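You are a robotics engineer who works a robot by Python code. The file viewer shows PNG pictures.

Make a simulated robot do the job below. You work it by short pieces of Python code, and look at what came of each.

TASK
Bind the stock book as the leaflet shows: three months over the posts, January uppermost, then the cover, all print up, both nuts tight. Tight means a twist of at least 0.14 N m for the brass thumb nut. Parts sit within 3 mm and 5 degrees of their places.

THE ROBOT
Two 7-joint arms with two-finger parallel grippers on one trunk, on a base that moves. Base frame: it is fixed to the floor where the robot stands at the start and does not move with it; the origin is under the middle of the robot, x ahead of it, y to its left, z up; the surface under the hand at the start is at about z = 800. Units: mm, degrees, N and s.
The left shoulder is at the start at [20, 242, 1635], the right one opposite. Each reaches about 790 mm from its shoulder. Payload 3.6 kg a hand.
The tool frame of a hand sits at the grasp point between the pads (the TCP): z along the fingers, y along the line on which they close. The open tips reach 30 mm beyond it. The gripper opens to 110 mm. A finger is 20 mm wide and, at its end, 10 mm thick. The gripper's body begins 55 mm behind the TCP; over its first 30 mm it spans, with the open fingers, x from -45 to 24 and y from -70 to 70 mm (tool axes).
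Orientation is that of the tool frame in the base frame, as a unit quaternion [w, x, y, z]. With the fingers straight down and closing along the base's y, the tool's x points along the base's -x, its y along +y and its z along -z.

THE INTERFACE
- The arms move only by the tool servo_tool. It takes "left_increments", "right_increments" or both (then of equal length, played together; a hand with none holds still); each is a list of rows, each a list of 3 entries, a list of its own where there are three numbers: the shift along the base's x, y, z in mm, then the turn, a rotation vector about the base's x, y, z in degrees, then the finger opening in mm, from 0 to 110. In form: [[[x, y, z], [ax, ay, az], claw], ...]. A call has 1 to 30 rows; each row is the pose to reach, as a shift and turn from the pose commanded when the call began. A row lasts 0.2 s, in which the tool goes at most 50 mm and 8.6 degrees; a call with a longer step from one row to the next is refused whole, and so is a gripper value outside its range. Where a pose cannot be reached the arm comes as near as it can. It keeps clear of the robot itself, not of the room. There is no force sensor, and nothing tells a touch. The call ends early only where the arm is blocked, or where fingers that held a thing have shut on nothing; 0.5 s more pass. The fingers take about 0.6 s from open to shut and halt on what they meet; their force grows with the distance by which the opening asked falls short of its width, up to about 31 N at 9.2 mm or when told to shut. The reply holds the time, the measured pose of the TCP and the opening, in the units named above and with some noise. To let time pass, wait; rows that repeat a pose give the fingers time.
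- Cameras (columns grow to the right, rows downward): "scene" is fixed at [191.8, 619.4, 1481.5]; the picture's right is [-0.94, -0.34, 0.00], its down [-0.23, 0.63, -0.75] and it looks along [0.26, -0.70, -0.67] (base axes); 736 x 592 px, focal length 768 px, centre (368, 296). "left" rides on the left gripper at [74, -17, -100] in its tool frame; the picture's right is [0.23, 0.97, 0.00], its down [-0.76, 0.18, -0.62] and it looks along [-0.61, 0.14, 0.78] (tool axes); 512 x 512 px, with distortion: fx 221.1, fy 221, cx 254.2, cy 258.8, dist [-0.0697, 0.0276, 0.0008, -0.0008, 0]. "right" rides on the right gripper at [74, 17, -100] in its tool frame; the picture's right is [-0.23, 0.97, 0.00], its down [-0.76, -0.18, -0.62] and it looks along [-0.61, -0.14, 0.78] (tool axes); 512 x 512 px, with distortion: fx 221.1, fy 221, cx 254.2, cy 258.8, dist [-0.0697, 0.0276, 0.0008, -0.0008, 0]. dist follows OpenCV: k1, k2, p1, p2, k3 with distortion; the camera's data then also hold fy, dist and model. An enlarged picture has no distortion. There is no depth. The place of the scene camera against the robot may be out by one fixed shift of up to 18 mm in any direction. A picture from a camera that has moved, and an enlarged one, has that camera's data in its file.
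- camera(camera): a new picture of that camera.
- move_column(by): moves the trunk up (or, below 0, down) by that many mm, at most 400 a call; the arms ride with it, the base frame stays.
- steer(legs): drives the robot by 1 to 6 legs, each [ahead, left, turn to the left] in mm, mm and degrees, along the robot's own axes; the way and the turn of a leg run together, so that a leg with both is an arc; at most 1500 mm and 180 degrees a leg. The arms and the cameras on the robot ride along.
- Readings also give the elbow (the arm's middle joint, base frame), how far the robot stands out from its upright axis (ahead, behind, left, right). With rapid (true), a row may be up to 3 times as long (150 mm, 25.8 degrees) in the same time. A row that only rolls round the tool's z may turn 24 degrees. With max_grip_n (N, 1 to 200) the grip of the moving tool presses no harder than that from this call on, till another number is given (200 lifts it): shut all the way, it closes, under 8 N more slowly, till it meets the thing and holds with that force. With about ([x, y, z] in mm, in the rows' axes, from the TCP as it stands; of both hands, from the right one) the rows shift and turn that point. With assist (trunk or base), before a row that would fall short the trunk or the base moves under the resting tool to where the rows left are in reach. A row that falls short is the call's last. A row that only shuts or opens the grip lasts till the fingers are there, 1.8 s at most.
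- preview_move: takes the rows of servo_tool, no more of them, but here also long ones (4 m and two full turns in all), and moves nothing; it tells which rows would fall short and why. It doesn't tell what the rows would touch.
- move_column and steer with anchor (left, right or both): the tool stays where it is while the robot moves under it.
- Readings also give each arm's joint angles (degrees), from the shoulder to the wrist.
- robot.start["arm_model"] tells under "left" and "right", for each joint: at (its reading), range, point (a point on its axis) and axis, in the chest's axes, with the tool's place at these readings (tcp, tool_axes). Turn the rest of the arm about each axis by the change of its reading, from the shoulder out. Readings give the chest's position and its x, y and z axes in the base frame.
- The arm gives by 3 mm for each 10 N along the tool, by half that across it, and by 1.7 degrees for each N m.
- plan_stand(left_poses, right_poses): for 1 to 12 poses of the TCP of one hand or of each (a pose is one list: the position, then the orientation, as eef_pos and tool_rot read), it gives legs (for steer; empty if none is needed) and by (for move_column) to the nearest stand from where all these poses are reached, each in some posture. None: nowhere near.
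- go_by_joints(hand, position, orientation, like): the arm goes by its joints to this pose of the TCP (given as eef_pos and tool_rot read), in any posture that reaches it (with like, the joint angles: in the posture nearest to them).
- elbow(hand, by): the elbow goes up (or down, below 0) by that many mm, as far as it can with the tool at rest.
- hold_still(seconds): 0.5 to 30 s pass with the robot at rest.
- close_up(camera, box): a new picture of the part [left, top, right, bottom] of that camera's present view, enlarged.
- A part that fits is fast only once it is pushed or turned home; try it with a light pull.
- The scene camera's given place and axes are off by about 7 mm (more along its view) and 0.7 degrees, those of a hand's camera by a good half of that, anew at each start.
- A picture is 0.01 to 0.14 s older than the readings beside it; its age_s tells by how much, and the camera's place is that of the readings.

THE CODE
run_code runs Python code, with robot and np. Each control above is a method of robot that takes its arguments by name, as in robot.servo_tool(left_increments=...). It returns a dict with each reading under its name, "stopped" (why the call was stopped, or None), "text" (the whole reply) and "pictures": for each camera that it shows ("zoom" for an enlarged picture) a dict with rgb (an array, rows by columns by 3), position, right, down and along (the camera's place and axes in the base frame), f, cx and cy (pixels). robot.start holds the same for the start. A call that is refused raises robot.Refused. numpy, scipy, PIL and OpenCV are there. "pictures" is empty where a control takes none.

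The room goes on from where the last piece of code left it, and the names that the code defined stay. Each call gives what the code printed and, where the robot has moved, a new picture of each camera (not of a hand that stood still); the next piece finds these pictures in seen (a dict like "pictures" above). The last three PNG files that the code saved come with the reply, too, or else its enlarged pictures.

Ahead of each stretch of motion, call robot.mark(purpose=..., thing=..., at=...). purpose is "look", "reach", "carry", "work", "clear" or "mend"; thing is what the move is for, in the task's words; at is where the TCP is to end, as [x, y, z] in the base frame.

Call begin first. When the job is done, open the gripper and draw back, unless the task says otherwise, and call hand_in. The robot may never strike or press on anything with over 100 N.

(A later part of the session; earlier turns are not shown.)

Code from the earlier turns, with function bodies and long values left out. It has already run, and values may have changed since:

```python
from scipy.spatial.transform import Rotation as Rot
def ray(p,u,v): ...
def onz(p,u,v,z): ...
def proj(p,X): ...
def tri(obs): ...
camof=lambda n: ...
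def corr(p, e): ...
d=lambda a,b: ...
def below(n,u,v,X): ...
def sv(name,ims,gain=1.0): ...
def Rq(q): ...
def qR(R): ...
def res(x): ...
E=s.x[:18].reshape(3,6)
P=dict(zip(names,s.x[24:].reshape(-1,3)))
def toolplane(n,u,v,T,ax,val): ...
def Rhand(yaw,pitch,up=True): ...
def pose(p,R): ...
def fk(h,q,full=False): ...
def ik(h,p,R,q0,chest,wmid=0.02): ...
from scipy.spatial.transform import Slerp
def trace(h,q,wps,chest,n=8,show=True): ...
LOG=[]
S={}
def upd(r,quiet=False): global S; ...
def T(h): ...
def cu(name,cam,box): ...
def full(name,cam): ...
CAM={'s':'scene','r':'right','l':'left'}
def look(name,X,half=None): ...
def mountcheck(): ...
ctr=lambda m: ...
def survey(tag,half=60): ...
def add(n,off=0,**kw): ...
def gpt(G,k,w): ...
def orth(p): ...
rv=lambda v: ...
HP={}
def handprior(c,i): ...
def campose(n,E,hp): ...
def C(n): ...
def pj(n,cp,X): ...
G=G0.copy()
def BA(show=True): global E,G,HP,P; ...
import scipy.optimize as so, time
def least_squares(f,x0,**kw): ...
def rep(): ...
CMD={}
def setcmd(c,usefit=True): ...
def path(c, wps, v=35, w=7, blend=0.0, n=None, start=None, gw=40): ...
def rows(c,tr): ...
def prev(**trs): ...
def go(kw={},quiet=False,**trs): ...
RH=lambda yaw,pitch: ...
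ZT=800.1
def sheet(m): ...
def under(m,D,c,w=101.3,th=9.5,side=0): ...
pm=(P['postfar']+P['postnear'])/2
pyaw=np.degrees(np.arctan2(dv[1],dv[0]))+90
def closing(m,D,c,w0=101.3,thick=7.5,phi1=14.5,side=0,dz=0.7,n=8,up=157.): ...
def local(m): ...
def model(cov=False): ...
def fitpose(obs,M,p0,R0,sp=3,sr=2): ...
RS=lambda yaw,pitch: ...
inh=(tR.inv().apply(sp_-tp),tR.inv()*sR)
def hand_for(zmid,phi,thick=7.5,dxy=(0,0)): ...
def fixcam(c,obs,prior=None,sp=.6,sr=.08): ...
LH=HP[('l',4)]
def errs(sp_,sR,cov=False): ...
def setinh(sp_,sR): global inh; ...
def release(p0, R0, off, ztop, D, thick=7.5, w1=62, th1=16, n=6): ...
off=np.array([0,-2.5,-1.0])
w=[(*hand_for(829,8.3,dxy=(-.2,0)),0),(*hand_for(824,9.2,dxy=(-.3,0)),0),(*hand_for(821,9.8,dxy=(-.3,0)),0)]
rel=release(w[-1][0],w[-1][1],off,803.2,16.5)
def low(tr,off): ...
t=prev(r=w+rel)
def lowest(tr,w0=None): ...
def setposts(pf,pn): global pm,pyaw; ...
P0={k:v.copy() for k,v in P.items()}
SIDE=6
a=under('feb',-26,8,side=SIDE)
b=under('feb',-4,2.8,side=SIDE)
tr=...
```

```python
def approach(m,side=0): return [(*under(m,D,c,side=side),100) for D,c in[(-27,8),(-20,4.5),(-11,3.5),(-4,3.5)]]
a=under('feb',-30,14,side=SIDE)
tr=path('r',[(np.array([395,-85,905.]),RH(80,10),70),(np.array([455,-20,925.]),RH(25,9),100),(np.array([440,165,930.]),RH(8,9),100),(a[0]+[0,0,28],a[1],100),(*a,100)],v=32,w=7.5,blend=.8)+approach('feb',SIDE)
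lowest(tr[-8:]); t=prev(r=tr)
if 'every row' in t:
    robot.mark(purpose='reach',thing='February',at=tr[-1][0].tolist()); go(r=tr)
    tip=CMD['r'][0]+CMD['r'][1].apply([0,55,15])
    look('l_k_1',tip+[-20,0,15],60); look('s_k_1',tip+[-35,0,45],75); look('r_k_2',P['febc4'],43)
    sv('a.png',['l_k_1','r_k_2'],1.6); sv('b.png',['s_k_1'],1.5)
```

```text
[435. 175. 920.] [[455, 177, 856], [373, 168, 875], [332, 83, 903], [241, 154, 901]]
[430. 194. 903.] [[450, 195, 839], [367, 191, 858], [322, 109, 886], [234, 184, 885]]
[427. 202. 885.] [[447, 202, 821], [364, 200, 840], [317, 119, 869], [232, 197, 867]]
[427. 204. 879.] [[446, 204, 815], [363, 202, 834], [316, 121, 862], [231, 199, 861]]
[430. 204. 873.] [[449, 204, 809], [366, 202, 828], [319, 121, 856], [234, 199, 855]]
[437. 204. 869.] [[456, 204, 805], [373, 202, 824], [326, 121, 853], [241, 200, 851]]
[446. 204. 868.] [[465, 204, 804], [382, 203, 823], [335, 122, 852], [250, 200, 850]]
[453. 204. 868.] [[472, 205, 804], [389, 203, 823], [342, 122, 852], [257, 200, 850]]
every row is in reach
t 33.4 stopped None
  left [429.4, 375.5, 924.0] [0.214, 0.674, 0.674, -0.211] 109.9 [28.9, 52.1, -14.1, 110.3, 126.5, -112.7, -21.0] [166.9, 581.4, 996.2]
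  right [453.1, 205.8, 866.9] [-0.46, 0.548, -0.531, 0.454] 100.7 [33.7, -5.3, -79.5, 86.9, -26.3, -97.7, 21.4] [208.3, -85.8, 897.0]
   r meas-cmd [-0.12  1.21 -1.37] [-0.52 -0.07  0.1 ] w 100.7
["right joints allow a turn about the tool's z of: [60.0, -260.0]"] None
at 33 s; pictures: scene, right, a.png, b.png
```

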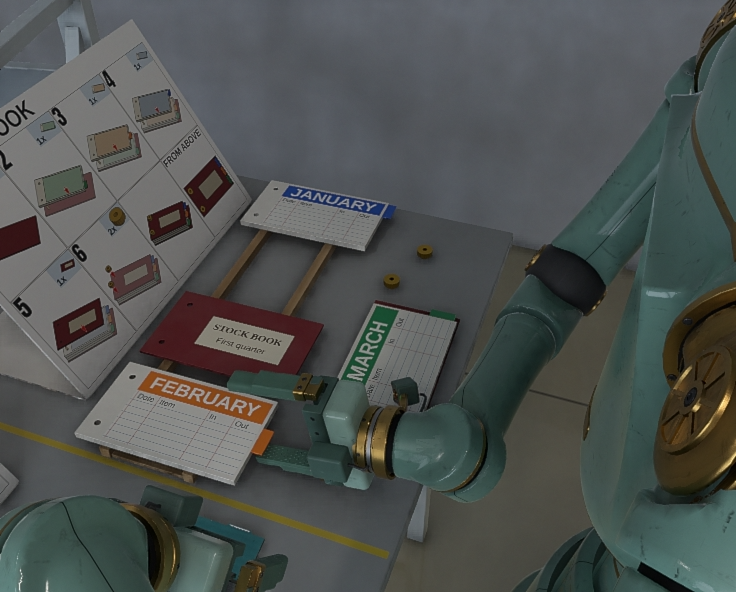

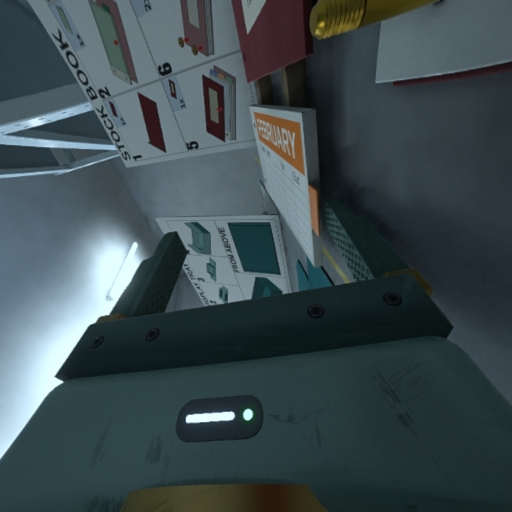

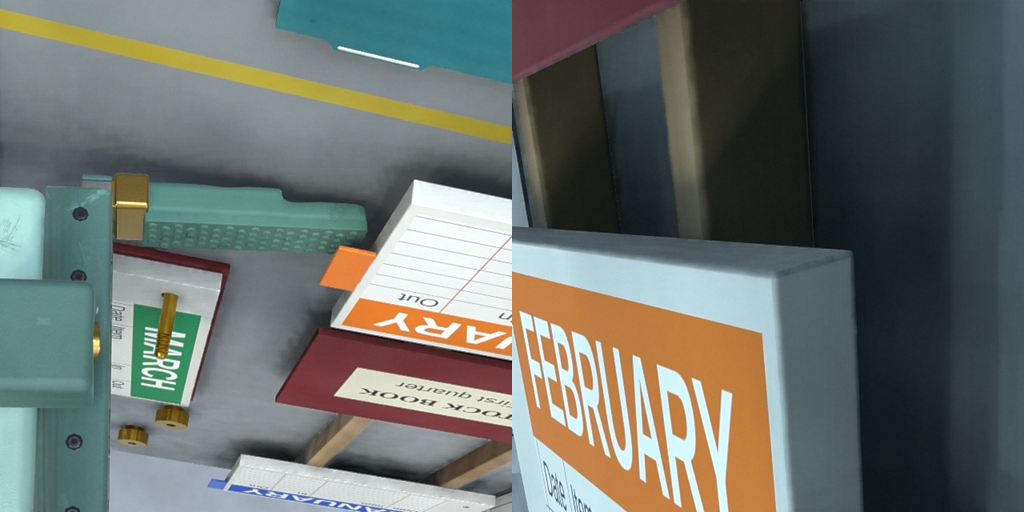

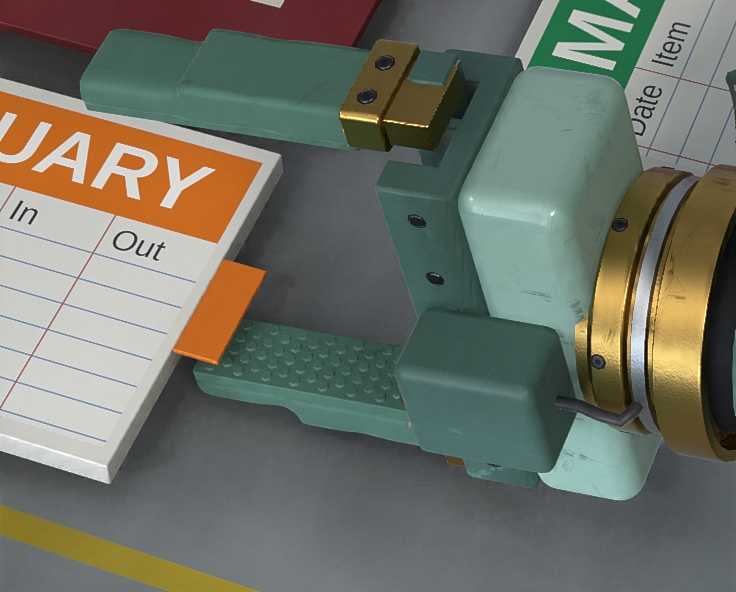

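```python
def fithand(c,gobs,wobs=[]):
    i=len(LOG)-1; t0,R0,sp=handprior(c,i); cs={n:C(n) for n,*_ in gobs}; w=S[CAM[c]+'_gripper_width']
    def f(x):
        t,R=t0+x[:3],rv(x[3:])@R0; hp={(c,i):(t,R)}
        return np.concatenate([(proj(cs[n],t+R@gpt(G,k,w))-[u,v])/1. for n,k,u,v in gobs]+[(pj(n,campose(n,E,hp),P[k] if isinstance(k,str) else k)-[u,v])/2. for n,k,u,v in wobs]+[x[:3]/sp,x[3:]/.08])
    s=so.least_squares(f,np.zeros(6),method='lm'); HP[(c,i)]=(t0+s.x[:3],rv(s.x[3:])@R0); t,R=HP[(c,i)]; R=Rot.from_matrix(R)
    print('  res',s.fun[:-6],'\n  act-cmd',t-CMD[c][0],np.degrees((R*CMD[c][1].inv()).as_rotvec()))
    return t,R
fixcam('l',[('l_k_1','febc3',410,204),('l_k_1','febc4',331,326),('l_k_1','covc4',276,402),('l_k_1','nutA',170,424.5),('l_k_1','nutB',131.5,443.5)],LH,.3,.06)
t,R=fithand('r',[('l_k_1',('so',-1,1),80,213),('l_k_1',('si',-1,-1),73.5,441),('s_k_1',('so',-1,-1),416.5,220.5),('s_k_1',('si',-1,-1),434.5,278),('s_k_1',('cl',1,-1),385,62.5),('s_k_1',('cl',-1,-1),367,96)],[('r_k_2','febc4',776-512,276),('r_k_2',P['febc4']-[0,0,7.5],853-512,251)])
print('tip top',t+R.apply([0,50.35,30]),'post',proj(C('l_k_1'),P['postfar']))
```

```text
cam l [-0.1   0.29 -0.33 -0.02  0.02 -0.03] res [ 0.97 -1.56 -0.74  0.28 -1.33  0.26  0.63  0.82  0.03  0.02]
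  res [ 0.55  0.73  0.72 -0.92  0.47 -0.26  0.56 -0.55 -0.31 -0.36 -0.22 -0.16 -0.94 -1.45 -0.26 -0.09] 
  act-cmd [-0.5  -0.54 -0.57] [-0.61 -0.11  0.05]
tip top [473.44 203.51 813.23] post [160.72 357.58]
at 33 s; pictures: none, as the robot has not moved
```

```python
tr=path('r',[(*under('feb',1,1.7,side=SIDE),100),(*under('feb',19,1.4,side=SIDE),100)],n=5)+closing('feb',19,1.4,side=SIDE)
robot.mark(purpose='reach',thing='February',at=tr[-1][0].tolist()); go(r=tr)
def nominal(side,D,thick=7.5,L=173.6,droop=.4):
    global inh
    Rr=RH(0,0).inv()*RS(0,droop); inh=(np.array([side,-thick/2+185*np.radians(droop),L+30-D]),Rr)
def carry(via,hv,off):
    p=hv[0]-off
    return path('r',[(CMD['r'][0]+[-5,0,42],RH(2,9),0)]+via+[(p+[25,5,25],RH(68,5),0),(p+[0,0,13],hv[1],0),(p,hv[1],0)],v=25,w=7,blend=.8)
def hoverpics(tag):
    look(f's_{tag}_1',pm+[0,0,0],55); look(f'l_{tag}_1',pm+[0,0,-5],43); look(f's_{tag}_2',CMD['r'][0],60); look(f'r_{tag}_1',pm,43)
    sv('a.png',[f'r_{tag}_1',f'l_{tag}_1'],1.4); sv('b.png',[f's_{tag}_1',f's_{tag}_2'],1.4)
nominal(SIDE-1.2,17); off=np.array([-.4,-2.5,-1.0]); hv=hand_for(849,6)
tr=carry([(np.array([460,-10,912.]),RH(22,8),0)],hv,off); print(len(tr)); t=prev(r=tr)
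if 'every row' in t and 6<S['right_gripper_width']<8.5:
    robot.mark(purpose='carry',thing='February',at=hv[0].tolist()); go(r=tr); hoverpics('m')
```

```text
t 36.9 stopped None
  left [429.3, 375.5, 924.0] [0.214, 0.674, 0.674, -0.211] 109.9 [28.9, 52.0, -14.1, 110.3, 126.5, -112.7, -21.0] [166.9, 581.4, 996.2]
  right [472.5, 203.2, 860.7] [-0.436, 0.569, -0.551, 0.427] 7.2 [34.9, -5.9, -76.1, 85.8, -21.2, -94.8, 17.6] [216.7, -82.5, 898.1]
   r meas-cmd [-0.95 -1.3   0.03] [-0.33  0.19  0.35] w 7.2
["right joints allow a turn about the tool's z of: [50.0, -260.0]"] None
23
every row is in reach
t 42.0 stopped None
  left [429.4, 375.3, 924.0] [0.214, 0.674, 0.674, -0.211] 109.9 [29.0, 52.1, -14.1, 110.3, 126.5, -112.7, -20.9] [170.1, 582.3, 998.0]
  right [377.9, -65.3, 869.5] [-0.67, 0.742, 0.01, -0.008] 7.2 [78.0, 59.9, -119.0, 99.7, -152.3, -59.3, 142.1] [242.8, -398.8, 1095.3]
   r meas-cmd [-2.15 -0.41 -0.65] [-0.17 -0.07  0.03] w 7.2
["right joints allow a turn about the tool's z of: [40.0, -320.0]"] None
at 42 s; pictures: scene, right, a.png, b.png
```

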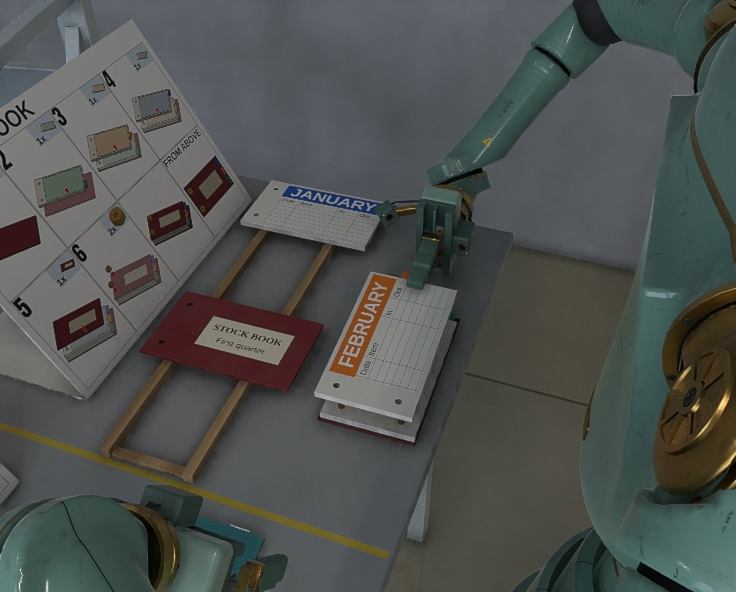

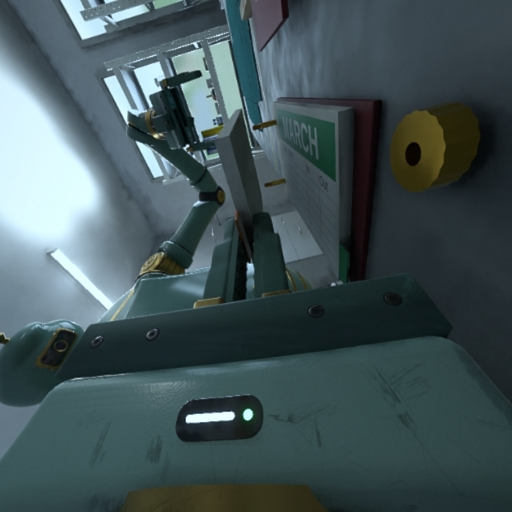

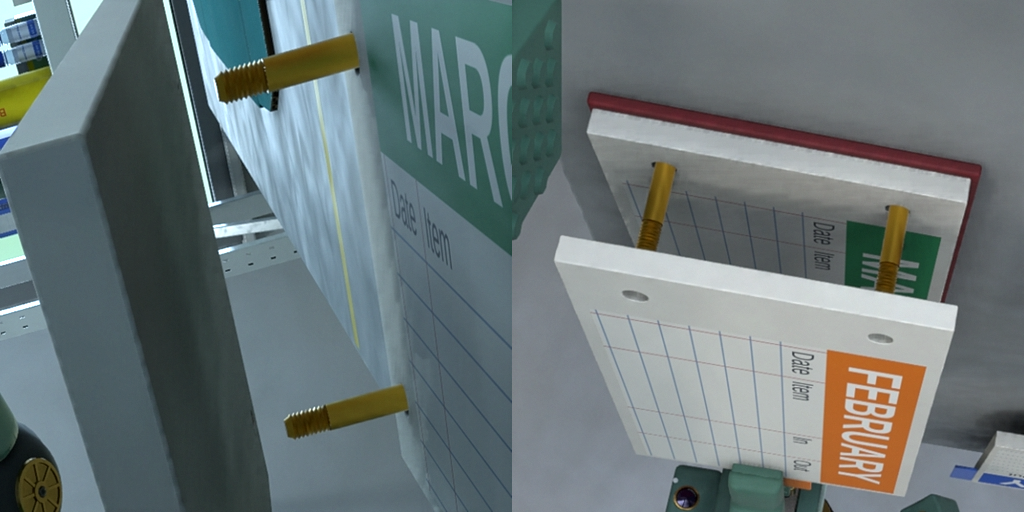

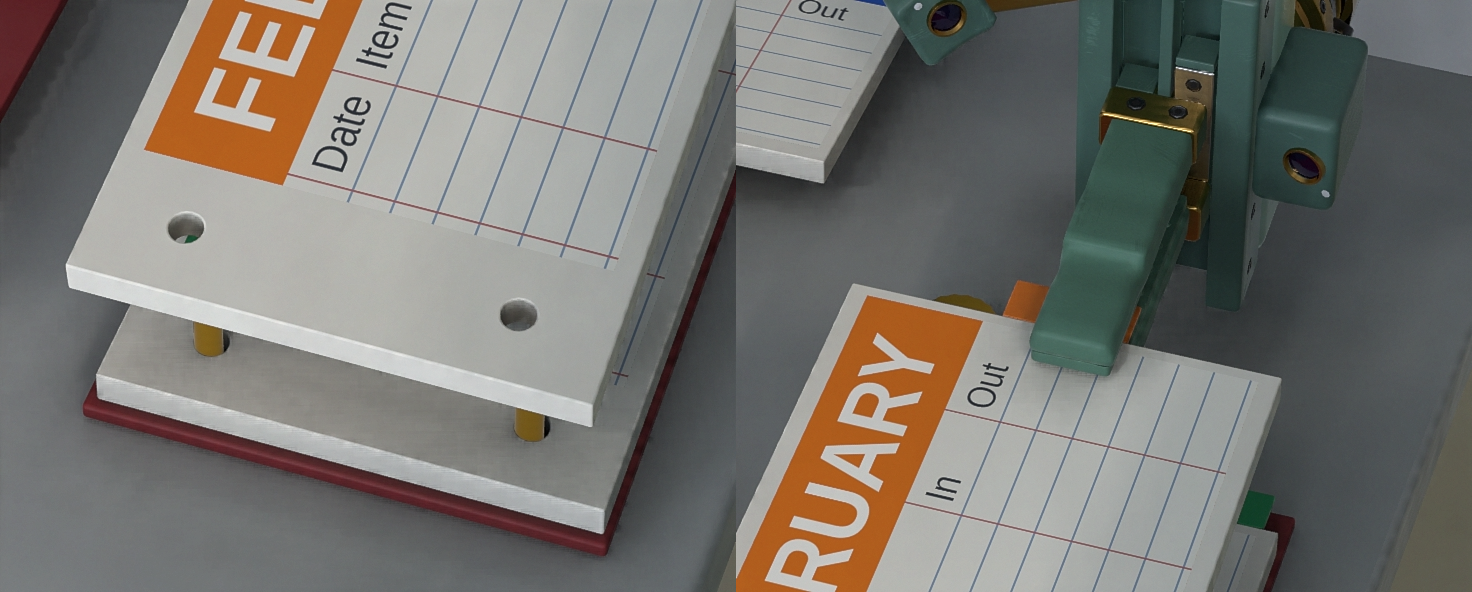

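```python
pm0=(P0['postfar']+P0['postnear'])/2; pyaw0=91.4132
def moveboard():
    Rz=Rot.from_euler('z',pyaw-pyaw0,degrees=True)
    for k in('b_farL','b_nearL','b_farR','b_nearR'): P[k]=pm+Rz.apply(P0[k]-pm0)
moveboard()
fixcam('l',[('l_m_1','b_nearL',587-512,102),('l_m_1','b_farL',981-512,174)],HP[('l',7)] if ('l',7) in HP else LH,.3,.05)
fixcam('r',[('r_m_1','postfar',216,88),('r_m_1','postnear',285,426)])
print('scene check',proj(C('s_m_1'),[P['b_farL'],P['b_nearL']]))
obs=[('s_m_1','h1',186,227.5),('s_m_1','h2',518.5,314.5),('s_m_1','c1',66,265),('s_m_1','c2',592,406),('s_m_2','c4',853-736,283),('s_m_2','c3',1281-736,378),
('l_m_1','h2',635-512,296),('l_m_1','h1',880.5-512,338.5),('l_m_1','c2',554-512,260),('l_m_1','c1',954-512,331),('l_m_1','c4',904-512,497),('l_m_1','c3',635-512,453),('l_m_1','b2',561-512,235),('l_m_1','b1',957-512,306),('r_m_1','b4',83,135)]
sp_,sR=fitpose(obs,model(),pm+[0,0,12],RS(pyaw,6)); errs(sp_,sR)
```

```text
cam l [ 0.06 -0.12 -0.04 -0.   -0.03  0.  ] res [ 1.02 -0.84 -0.97  0.87]
  cam r [ 1.44 -0.73 -0.38 -0.03 -0.02 -0.06] res [-0.5  -1.51  0.64  1.48]
scene check [[ 81.9  404.72]
 [603.71 546.3 ]]
  res [-0.1  -0.49 -0.42  0.02 -0.48 -1.42 -0.67 -1.58  3.92  1.52  3.79  1.46 -0.54 -0.79 -0.36 -0.96 -0.79 -0.26 -0.39 -1.43 -1.95 -1.18 -1.99  0.64 -0.68  0.04
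  0.33 -0.72 -1.44 -2.74] sd [0.06 0.12 0.1  0.04 0.07 0.03]
ypr [91.06  5.3  -0.04] hole bottoms - post tops [0.99 5.71 7.21] [0.95 6.22 7.16]
at 42 s; pictures: none, as the robot has not moved
```

```python
sp_,sR=fitpose(obs[:-1],model(),pm+[0,0,12],RS(pyaw,6),10,5); errs(sp_,sR)
i=len(LOG)-1; t,R=HP[('r',i)]; print(t-CMD['r'][0],R.T@(sp_-t))
```

```text
res [-0.72 -0.2  -0.33  0.09 -1.02 -0.91 -0.05 -1.48 -0.04  0.35  0.36  0.44 -0.46 -1.01 -0.48 -0.36 -0.81 -0.79 -0.73 -0.68  0.03  0.19  0.33  0.94 -0.54 -0.43
  0.14  0.03] sd [0.06 0.13 0.11 0.05 0.08 0.04]
ypr [91.35  5.35 -0.33] hole bottoms - post tops [1.02 6.04 7.49] [0.99 6.16 7.08]
[-0.71 -1.14 -1.03] [  6.07  -5.25 191.42]
at 42 s; pictures: none, as the robot has not moved
```

```python
setinh(sp_,sR)
def thread(zs,phis,thick=7.5): return [(*hand_for(z,f,thick,dxy=(-.15,.1)),0) for z,f in zip(zs,phis)]
w=thread([847,845.5,844,841,837,832,828,826],[6,6.2,6.3,6.4,6.7,7.3,8,8.3])
w=[((w[0][0]+CMD['r'][0])/2,w[0][1],0)]+w
low(w,off)
robot.mark(purpose='carry',thing='February',at=w[-1][0].tolist()); go(r=w)
look('s_n_1',pm+[0,0,-8],55); sv('b.png',['s_n_1'],1.4)
```

```text
[379.68 -68.34 868.78] 7 body 819.1 tip 851.0 step 849.2
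[379.34 -71.4  868.06] 7 body 818.4 tip 850.3 step 848.5
[379.34 -71.33 867.22] 7 body 817.8 tip 849.3 step 847.7
[379.34 -71.29 866.05] 7 body 816.7 tip 848.1 step 846.5
[379.33 -71.25 863.38] 7 body 814.1 tip 845.4 step 843.9
[379.33 -71.13 860.37] 7 body 811.4 tip 842.2 step 840.9
[379.32 -70.88 857.35] 7 body 809.1 tip 838.9 step 837.8
[379.32 -70.55 855.66] 7 body 808.1 tip 836.9 step 836.2
[379.31 -70.41 854.64] 7 body 807.4 tip 835.7 step 835.2
t 44.3 stopped None
  left [429.3, 375.3, 924.1] [0.214, 0.674, 0.674, -0.211] 109.9 [29.0, 52.1, -14.1, 110.3, 126.5, -112.7, -20.9] [170.6, 583.3, 995.3]
  right [378.6, -69.9, 854.2] [-0.651, 0.759, 0.008, -0.01] 7.2 [78.4, 59.5, -120.5, 98.6, -154.2, -57.7, 142.1] [240.2, -399.2, 1095.5]
   r meas-cmd [-1.55 -0.3  -0.85] [-0.16 -0.08 -0.09] w 7.2
["right joints allow a turn about the tool's z of: [40.0, -320.0]"] None
at 44 s; pictures: scene, right, b.png
```

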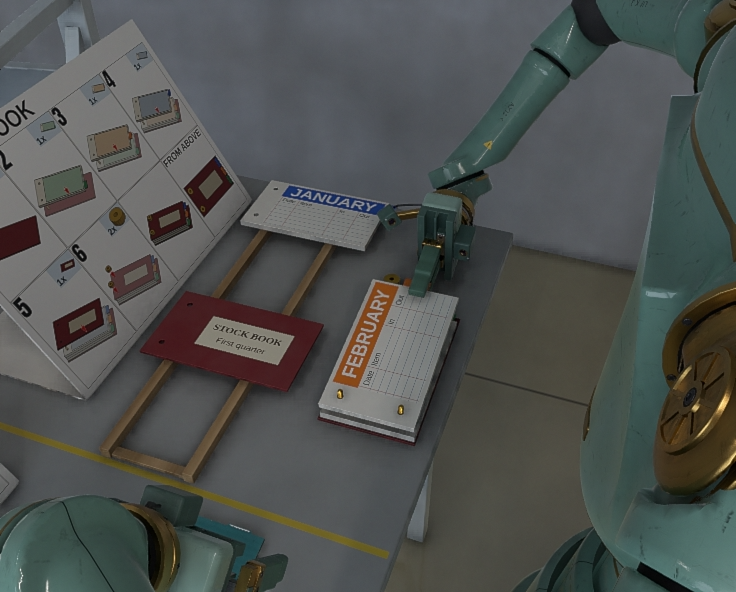

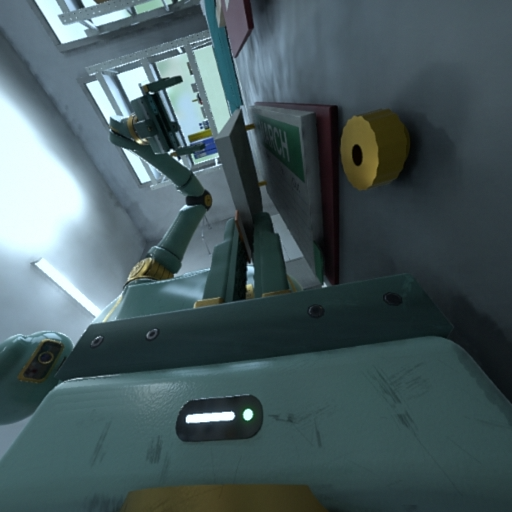

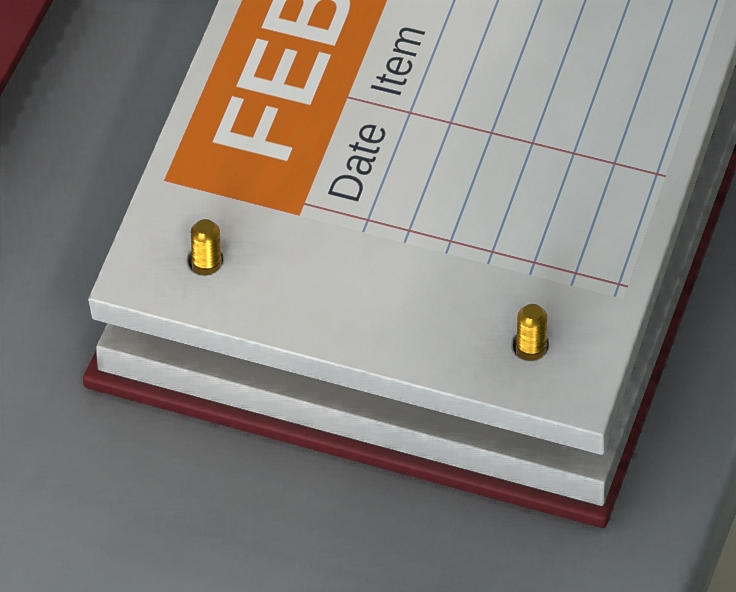

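```python
def release2(ztop,D,tab,w1,thick=7.5,th1=15):
    o=release(CMD['r'][0],CMD['r'][1],off,ztop,D,thick,w1,th1)[:6]; pe,R1,_=o[-1]; z=R1.apply([0,0,1]); u=np.array([z[0],z[1],0])/np.hypot(z[0],z[1]); L=D+tab
    return o+[(pe-u*dd+[0,0,dz],R1,w1) for dd,dz in[(.12*L,0),(.4*L,0),(.72*L,0),(L+1,0),(L+7,1),(L+11,3)]]
rel=release2(810.7,12.2,14,50); low(rel,off); t=prev(r=rel)
if 'every row' in t:
    robot.mark(purpose='clear',thing='February',at=rel[-1][0].tolist()); go(r=rel)
    look('s_o_1',pm+[0,0,-20],55); look('s_o_2',[383,-65,815],55); sv('b.png',['s_o_1','s_o_2'],1.4)
    SIDE=-10; a=under('jan',-30,16,side=SIDE)
    tr=path('r',[(np.array([392,-112,885.]),RH(80,10),65),(np.array([435,-185,905.]),RH(25,9),100),(a[0]+[0,0,14],a[1],100),(*a,100)],v=25,w=7.5,blend=.8)+approach('jan',SIDE)
    lowest(tr); prev(r=tr)
```

```text
[379.31 -70.41 854.64] 12 body 807.4 tip 833.3 step 832.7
[379.31 -70.22 854.71] 19 body 808.0 tip 830.0 step 829.7
[379.3  -69.43 854.89] 27 body 810.0 tip 825.2 step 825.8
[379.26 -68.28 855.03] 36 body 812.1 tip 820.0 step 821.5
[379.21 -66.98 855.08] 45 body 814.1 tip 815.3 step 817.6
[379.17 -66.09 855.07] 50 body 815.2 tip 812.5 step 815.3
[379.26 -69.23 855.07] 50 body 815.2 tip 812.5 step 815.3
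[379.46 -76.56 855.07] 50 body 815.2 tip 812.5 step 815.3
[379.7  -84.94 855.07] 50 body 815.2 tip 812.5 step 815.3
[379.93 -93.28 855.07] 50 body 815.2 tip 812.5 step 815.3
[380.1  -99.27 856.07] 50 body 816.2 tip 813.5 step 816.3
[ 380.22 -103.27  858.07] 50 body 818.2 tip 815.5 step 818.3
every row is in reach
t 47.0 stopped None
  left [429.3, 375.2, 924.1] [0.214, 0.674, 0.674, -0.211] 109.9 [28.9, 52.0, -14.1, 110.2, 126.4, -112.7, -21.0] [170.6, 583.3, 995.3]
  right [380.2, -104.2, 857.0] [-0.61, 0.792, 0.01, -0.006] 50.3 [87.7, 62.6, -129.0, 99.7, -157.5, -56.7, 144.7] [234.5, -410.5, 1123.9]
   r meas-cmd [-0.42 -1.53 -1.26] [ 0.15 -0.14 -0.22] w 50.3
["right joints allow a turn about the tool's z of: [30.0, -320.0]"] None
[ 382. -105.  862.] [[382, -84, 820], [382, -171, 822], [462, -218, 855], [382, -301, 860]]
[ 387. -109.  873.] [[389, -88, 828], [381, -174, 831], [456, -229, 862], [369, -304, 864]]
[ 393. -116.  883.] [[398, -95, 836], [380, -178, 839], [448, -243, 869], [352, -307, 869]]
[ 399. -125.  888.] [[407, -104, 838], [378, -185, 843], [437, -257, 872], [334, -309, 872]]
[ 405. -134.  891.] [[415, -115, 839], [377, -191, 846], [426, -271, 875], [317, -309, 874]]
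[ 411. -144.  894.] [[423, -127, 839], [375, -197, 849], [414, -282, 877], [301, -306, 876]]
[ 417. -154.  896.] [[431, -138, 840], [375, -201, 851], [402, -291, 880], [287, -300, 878]]
[ 422. -164.  899.] [[438, -150, 840], [375, -205, 854], [390, -298, 882], [275, -292, 880]]
[ 428. -173.  902.] [[445, -162, 840], [376, -208, 856], [379, -302, 884], [265, -282, 883]]
[ 433. -183.  903.] [[451, -174, 840], [376, -211, 857], [368, -304, 886], [257, -270, 884]]
[ 435. -192.  902.] [[454, -185, 838], [375, -213, 857], [355, -304, 885], [250, -256, 883]]
[ 435. -201.  899.] [[455, -197, 835], [373, -214, 854], [342, -302, 882], [244, -241, 880]]
[ 435. -208.  893.] [[455, -206, 829], [372, -214, 848], [331, -299, 876], [241, -227, 875]]
[ 435. -212.  884.] [[455, -212, 820], [372, -215, 839], [326, -296, 868], [240, -219, 866]]
[ 435. -213.  881.] [[455, -213, 817], [372, -215, 836], [325, -296, 864], [240, -217, 863]]
[ 438. -213.  873.] [[458, -213, 809], [375, -215, 828], [328, -296, 856], [243, -217, 855]]
[ 445. -213.  869.] [[465, -213, 805], [382, -214, 824], [335, -295, 853], [250, -217, 851]]
[ 454. -213.  868.] [[474, -213, 804], [391, -214, 823], [344, -295, 852], [259, -217, 850]]
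[ 461. -213.  868.] [[481, -212, 804], [398, -214, 823], [351, -295, 852], [266, -217, 850]]
every row is in reach
at 47 s; pictures: scene, right, b.png
```

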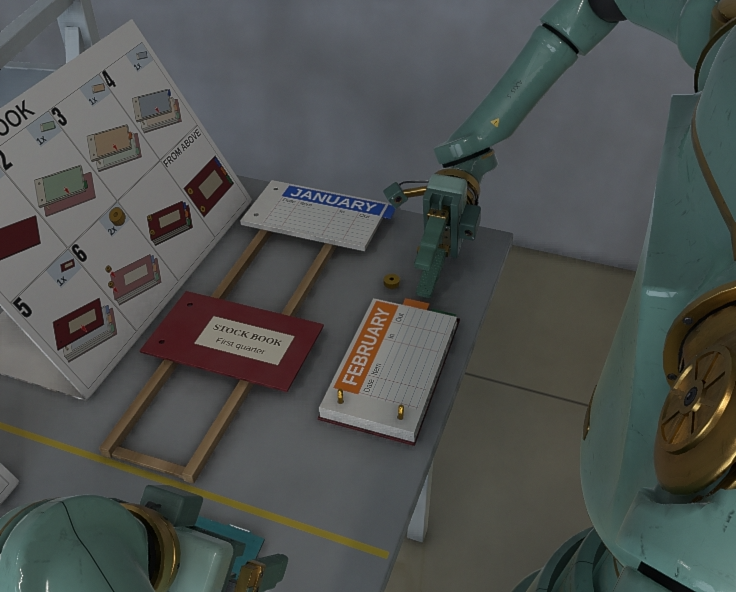

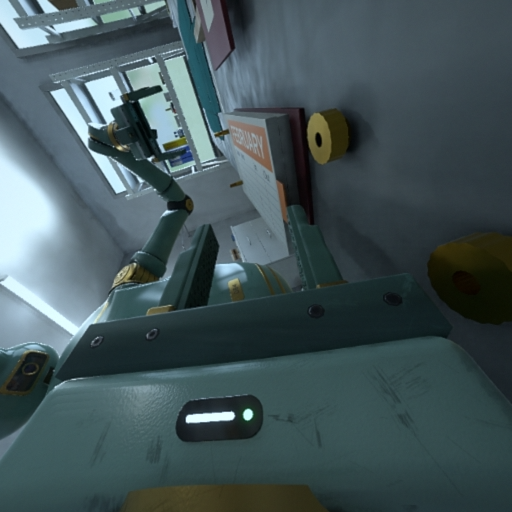

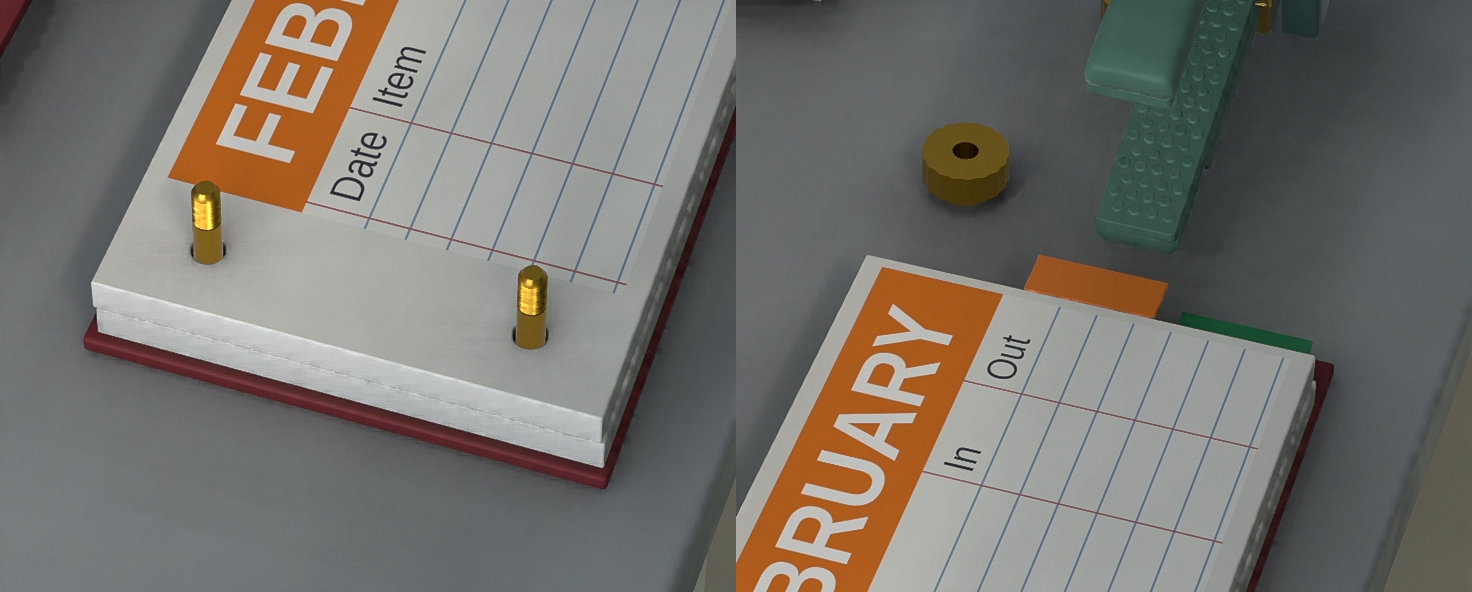

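```python
setposts(onz(C('s_o_1'),205,186.5,839.6),onz(C('s_o_1'),533.5,271,839.6)); moveboard()
a,b=fitpose([('s_o_1','c1',91,282),('s_o_1','c2',602,418),('s_o_2','c4',867-736,255),('s_o_2','c3',1315-736,354)],model(),np.r_[pm[:2],818.2],RS(pyaw,0),np.array([3,3,.1]),np.array([.05,.05,2]))
print(a-pm,b.as_euler('ZYX',degrees=True))
robot.mark(purpose='reach',thing='January',at=tr[-1][0].tolist()); go(r=tr)
tip=CMD['r'][0]+CMD['r'][1].apply([0,55,15])
look('l_p_1',tip+[-20,0,15],43); look('s_p_1',tip+[-35,0,45],56); look('r_p_2',P['janc4'],43)
sv('a.png',['l_p_1','r_p_2'],1.6); sv('b.png',['s_p_1'],1.5)
```

```text
[379.67 117.1  839.6 ] 91.52146275582493 70.05958702211065
  res [ 1.2  -0.13 -0.51 -0.33  0.18 -0.45 -0.94  1.31] sd [0.11 0.14 0.1  0.04 0.05 0.05]
[  0.47  -1.12 -21.37] [91.4   0.04  0.02]
t 51.2 stopped None
  left [429.3, 375.3, 924.1] [0.214, 0.674, 0.674, -0.211] 109.9 [28.9, 52.0, -14.1, 110.2, 126.4, -112.7, -21.0] [170.6, 583.3, 995.3]
  right [460.9, -213.1, 867.6] [-0.46, 0.547, -0.533, 0.453] 100.5 [55.5, 69.6, -102.3, 121.7, -29.3, -77.9, 53.5] [174.1, -426.2, 1076.0]
   r meas-cmd [-0.87  0.1  -0.89] [-0.33  0.1   0.05] w 100.5
["right joints allow a turn about the tool's z of: [130.0, -240.0]"] None
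at 51 s; pictures: scene, right, a.png, b.png
```

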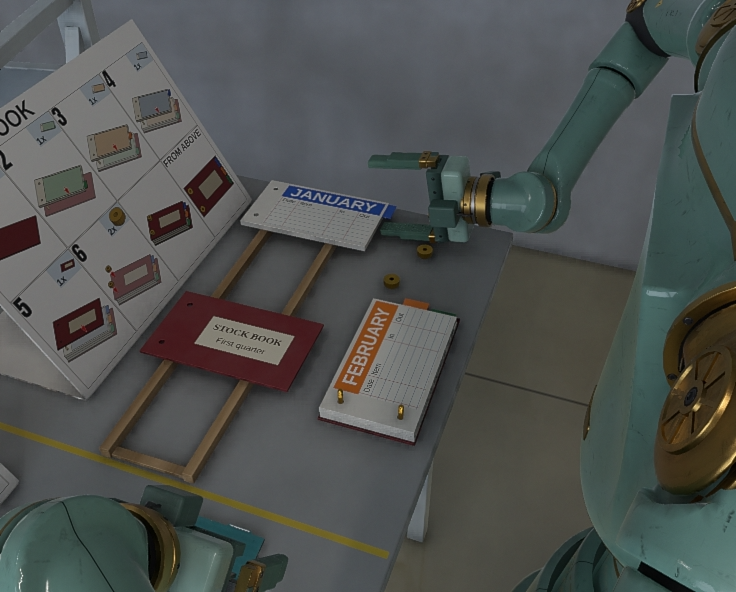

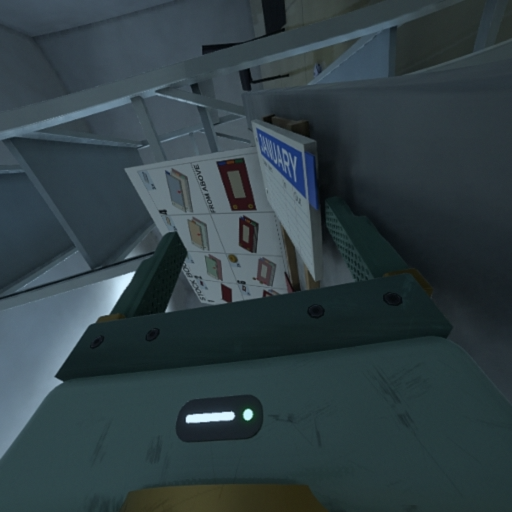

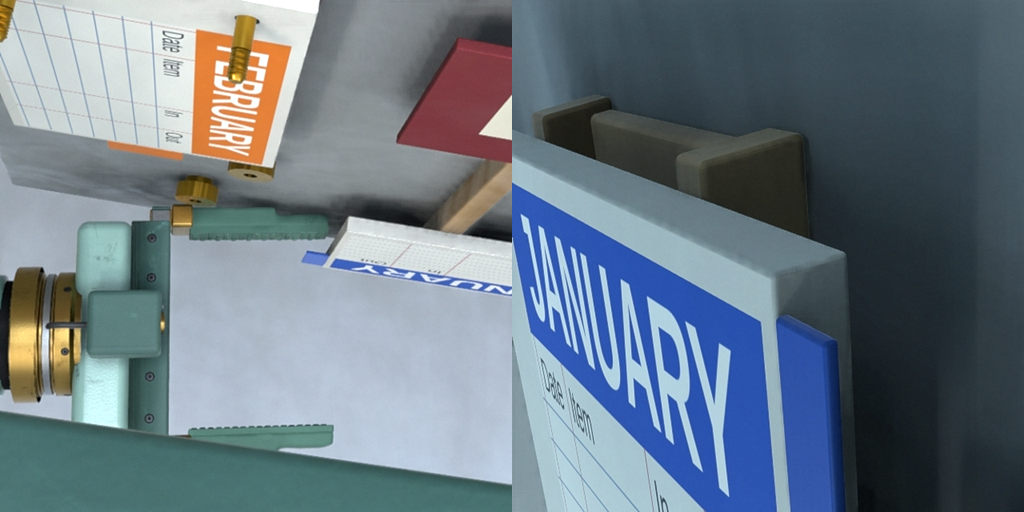

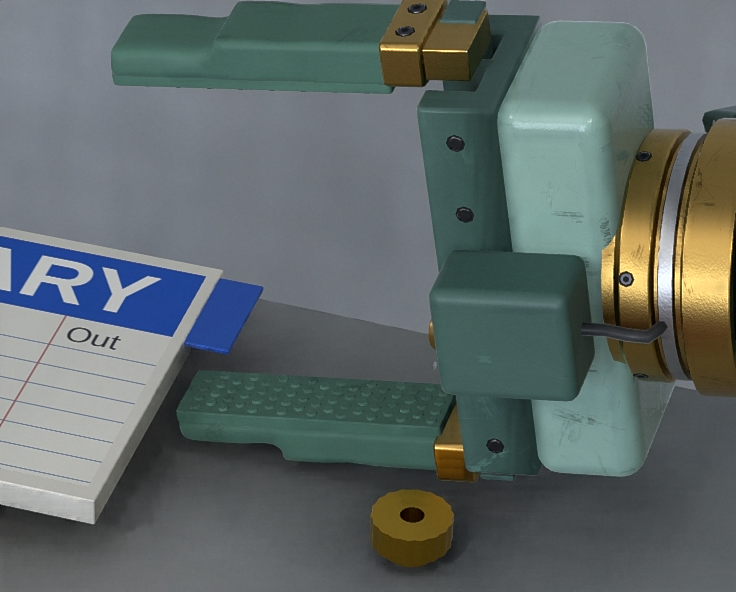

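```python
fixcam('l',[('l_p_1','covc4',396,141),('l_p_1','nutA',249.5,175.5),('l_p_1','nutB',195,201.5),('l_p_1','postfar',236,80)],LH,.3,.06)
t,R=fithand('r',[('l_p_1',('so',-1,1),151.5,238),('l_p_1',('si',-1,1),151,277),('l_p_1',('si',-1,-1),150,376.5),('l_p_1',('so',-1,-1),149.5,418.5),('s_p_1',('so',-1,-1),455.5,143.5),('s_p_1',('si',-1,-1),464.5,214.5),('s_p_1',('so',-1,1),494.5,445.5),('s_p_1',('cl',1,-1),417,9),('s_p_1',('cl',-1,-1),404.5,31.5)],[('r_p_2','janc4',773-512,280),('r_p_2',P['janc4']-[0,0,7.5],846-512,254)])
tt=t+R.apply([0,50.25,30]); print('tip top',tt)
cc=3.5-(tt[2]-9.86-ZT)+0.8; print('cmd c',cc)
if 0.3<cc<2.2:
    tr=path('r',[(*under('jan',1,cc,side=SIDE),100),(*under('jan',19,cc,side=SIDE),100)],n=5)+closing('jan',19,cc,side=SIDE)
    robot.mark(purpose='reach',thing='January',at=tr[-1][0].tolist()); go(r=tr)
    look('s_q_1',[560,-205,840],85); sv('b.png',['s_q_1'],1.5)
```

```text
cam l [-0.06 -0.06  0.13  0.   -0.01 -0.04] res [-0.31  1.3   0.13 -0.49 -0.24 -0.8   0.1   0.05]
  res [ 0.43 -0.67  0.31 -0.32 -0.24 -1.22 -0.39 -1.5  -0.34 -0.43 -0.13 -0.46 -0.24 -1.02  0.08 -1.01  0.39 -0.71 -0.72 -1.96 -0.65  0.48] 
  act-cmd [-0.41 -0.55 -0.94] [-0.42  0.06  0.02]
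tip top [ 482.15 -213.27  812.89]
cmd c 1.3651795172474295
t 59.3 stopped None
  left [429.3, 375.2, 924.1] [0.214, 0.674, 0.674, -0.211] 109.9 [28.9, 52.0, -14.1, 110.2, 126.4, -112.7, -21.0] [170.6, 583.3, 995.3]
  right [480.9, -212.0, 859.3] [-0.436, 0.566, -0.552, 0.43] 7.8 [58.1, 68.5, -100.9, 119.8, -23.1, -71.7, 47.9] [181.6, -422.5, 1074.2]
   r meas-cmd [-1.62 -0.19 -0.79] [-0.29 -0.1   0.06] w 7.8
["right joints allow a turn about the tool's z of: [280.0, -240.0]"] None
at 59 s; pictures: scene, right, b.png
```

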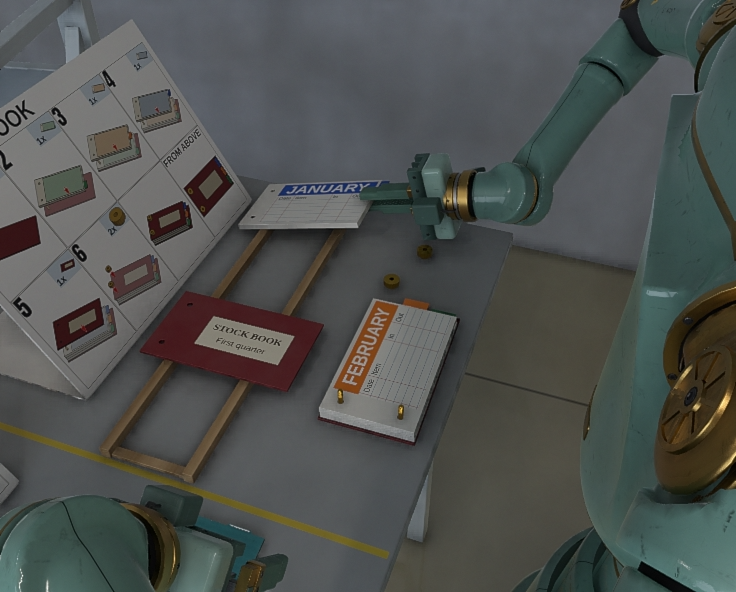

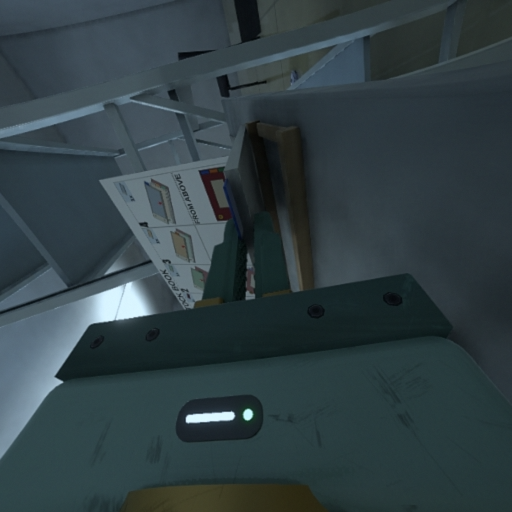

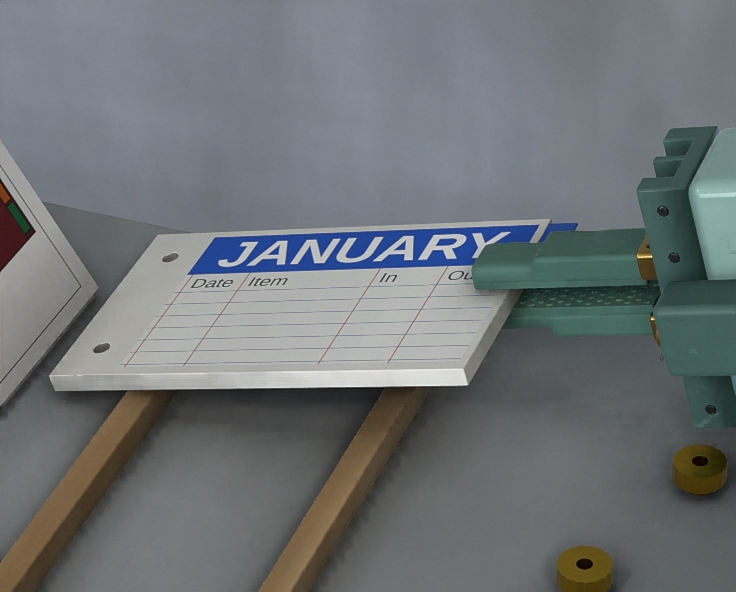

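```python
tp,tR=CMD['r'][0]+[-.6,-.5,-.9],CMD['r'][1]
look('r_q_1',tp+tR.apply([10,0,15]),43); look('l_q_1',tp+[30,0,-5],43); look('s_q_2',tp+[10,0,0],50)
sv('a.png',['r_q_1','l_q_1'],2); sv('b.png',['s_q_2'],1.5)
obs=[('s_q_1','h1',170,257.5),('s_q_1','h2',101.5,348),('s_q_1','c1',159,234),('s_q_1','c2',50,376),('s_q_1','c3',463,370),('s_q_1','c4',549,219)]
sp_,sR=fitpose(obs,model(),tp+tR.apply([-10,-3.75,186]),RS(1.2,14.3),np.array([5,.5,2]))
print(sp_,sR.as_euler('ZYX',degrees=True),tR.inv().apply(sp_-tp))
```

```text
res [ 0.3  -0.15  0.23  0.4  -0.95  0.15 -0.89  0.1  -0.45 -0.03  1.69 -0.33] sd [0.3  0.47 0.41 0.19 0.12 0.13]
[ 665.84 -199.37  815.88] [ 1.19 14.38 -0.39] [ -9.67  -3.96 189.89]
at 59 s; pictures: a.png, b.png
```

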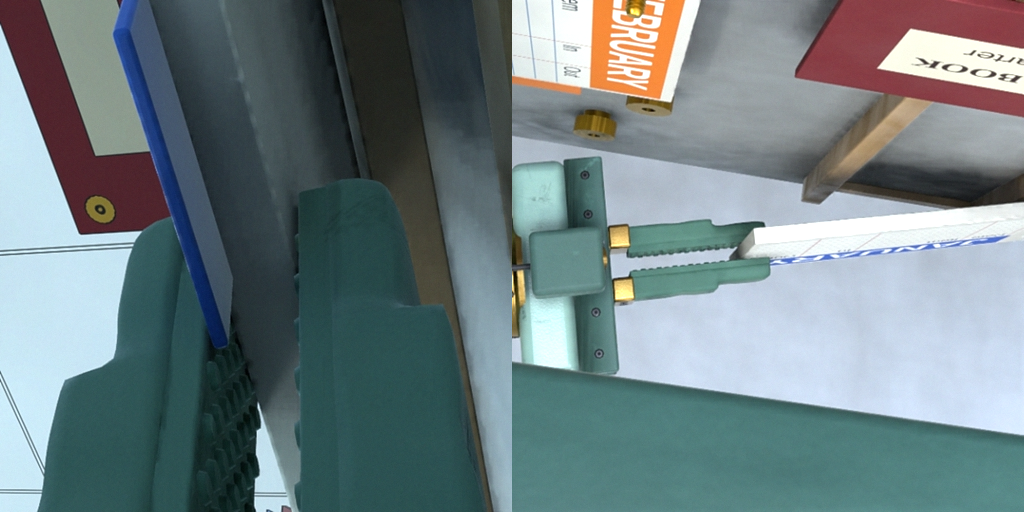

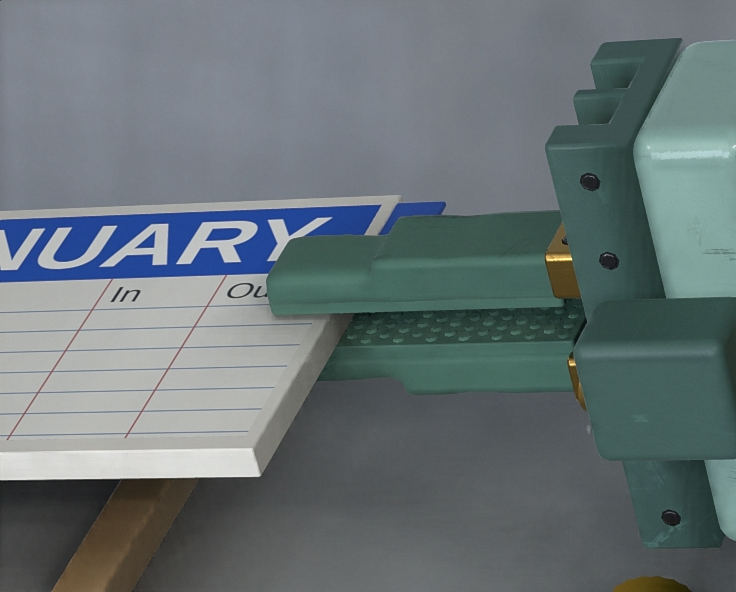

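```python
tr=path('r',[(CMD['r'][0]+[-6,0,32],RH(1.5,9),0)],n=5)
robot.mark(purpose='carry',thing='January',at=[394,-72,869]); go(r=tr)
look('s_r_1',[560,-205,875],85); sv('b.png',['s_r_1'],1.5)
```

```text
t 60.8 stopped None
  left [429.4, 375.3, 924.0] [0.214, 0.674, 0.674, -0.211] 109.9 [29.0, 52.1, -14.1, 110.3, 126.5, -112.7, -20.9] [170.6, 583.3, 995.3]
  right [475.4, -213.2, 892.2] [-0.464, 0.547, -0.53, 0.452] 8.2 [60.0, 71.1, -102.5, 124.0, -26.5, -75.4, 50.6] [173.8, -427.8, 1084.2]
   r meas-cmd [-1.21 -0.43 -0.43] [-0.16  0.17  0.13] w 8.2
["right joints allow a turn about the tool's z of: [130.0, -240.0]"] None
at 61 s; pictures: scene, right, b.png
```

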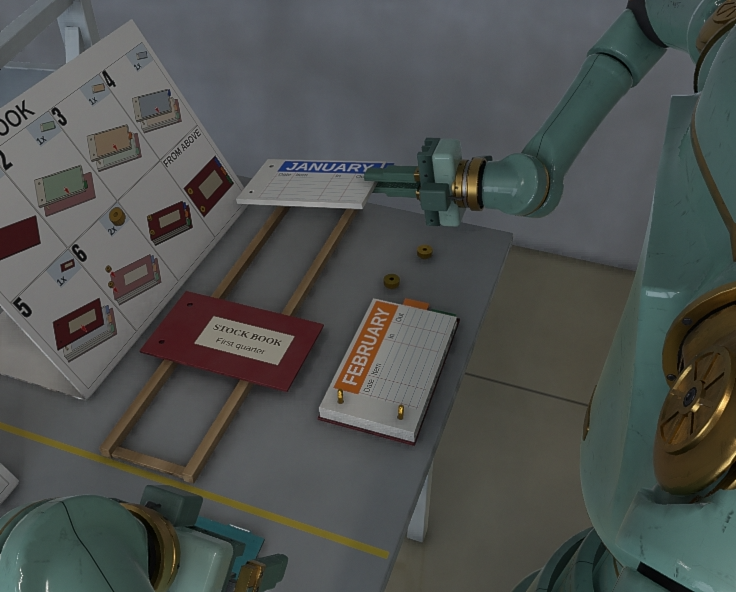

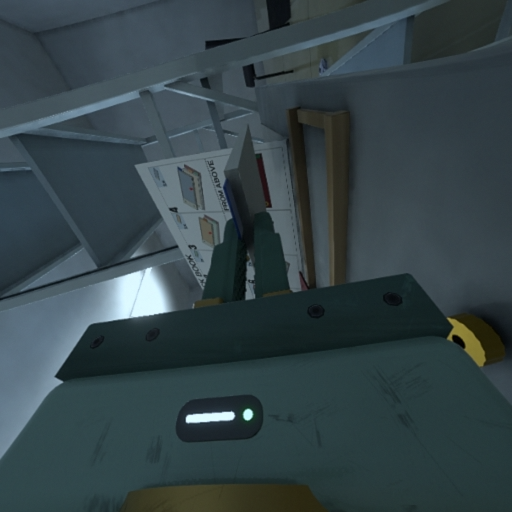

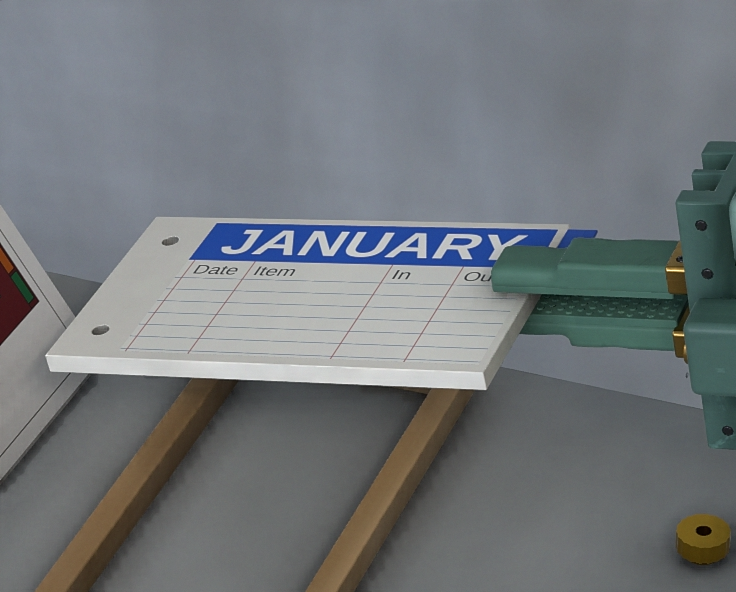

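```python
tp,tR=CMD['r'][0]+[-.6,-.5,-.7],CMD['r'][1]
obs=[('s_r_1','h1',170,241),('s_r_1','h2',100,330.5),('s_r_1','c1',156,217),('s_r_1','c2',45,356),('s_r_1','c3',484,373),('s_r_1','c4',568,224)]
sp_,sR=fitpose(obs,model(),tp+tR.apply([-10,-3.75,189]),RS(1.5,9.3),np.array([5,.5,5]))
print(sp_,sR.as_euler('ZYX',degrees=True),tR.inv().apply(sp_-tp))
look('r_r_1',tp+tR.apply([10,0,15]),43); sv('a.png',['r_q_1','r_r_1'],2)
```

```text
res [-0.53  0.22  0.51  0.01 -0.58 -0.24  0.58 -0.06 -0.74 -0.13  0.79  0.14] sd [0.29 0.47 0.39 0.18 0.12 0.13]
[ 662.3  -197.88  861.58] [2.02 9.79 0.03] [-10.06   0.53 189.8 ]
at 61 s; pictures: a.png
```

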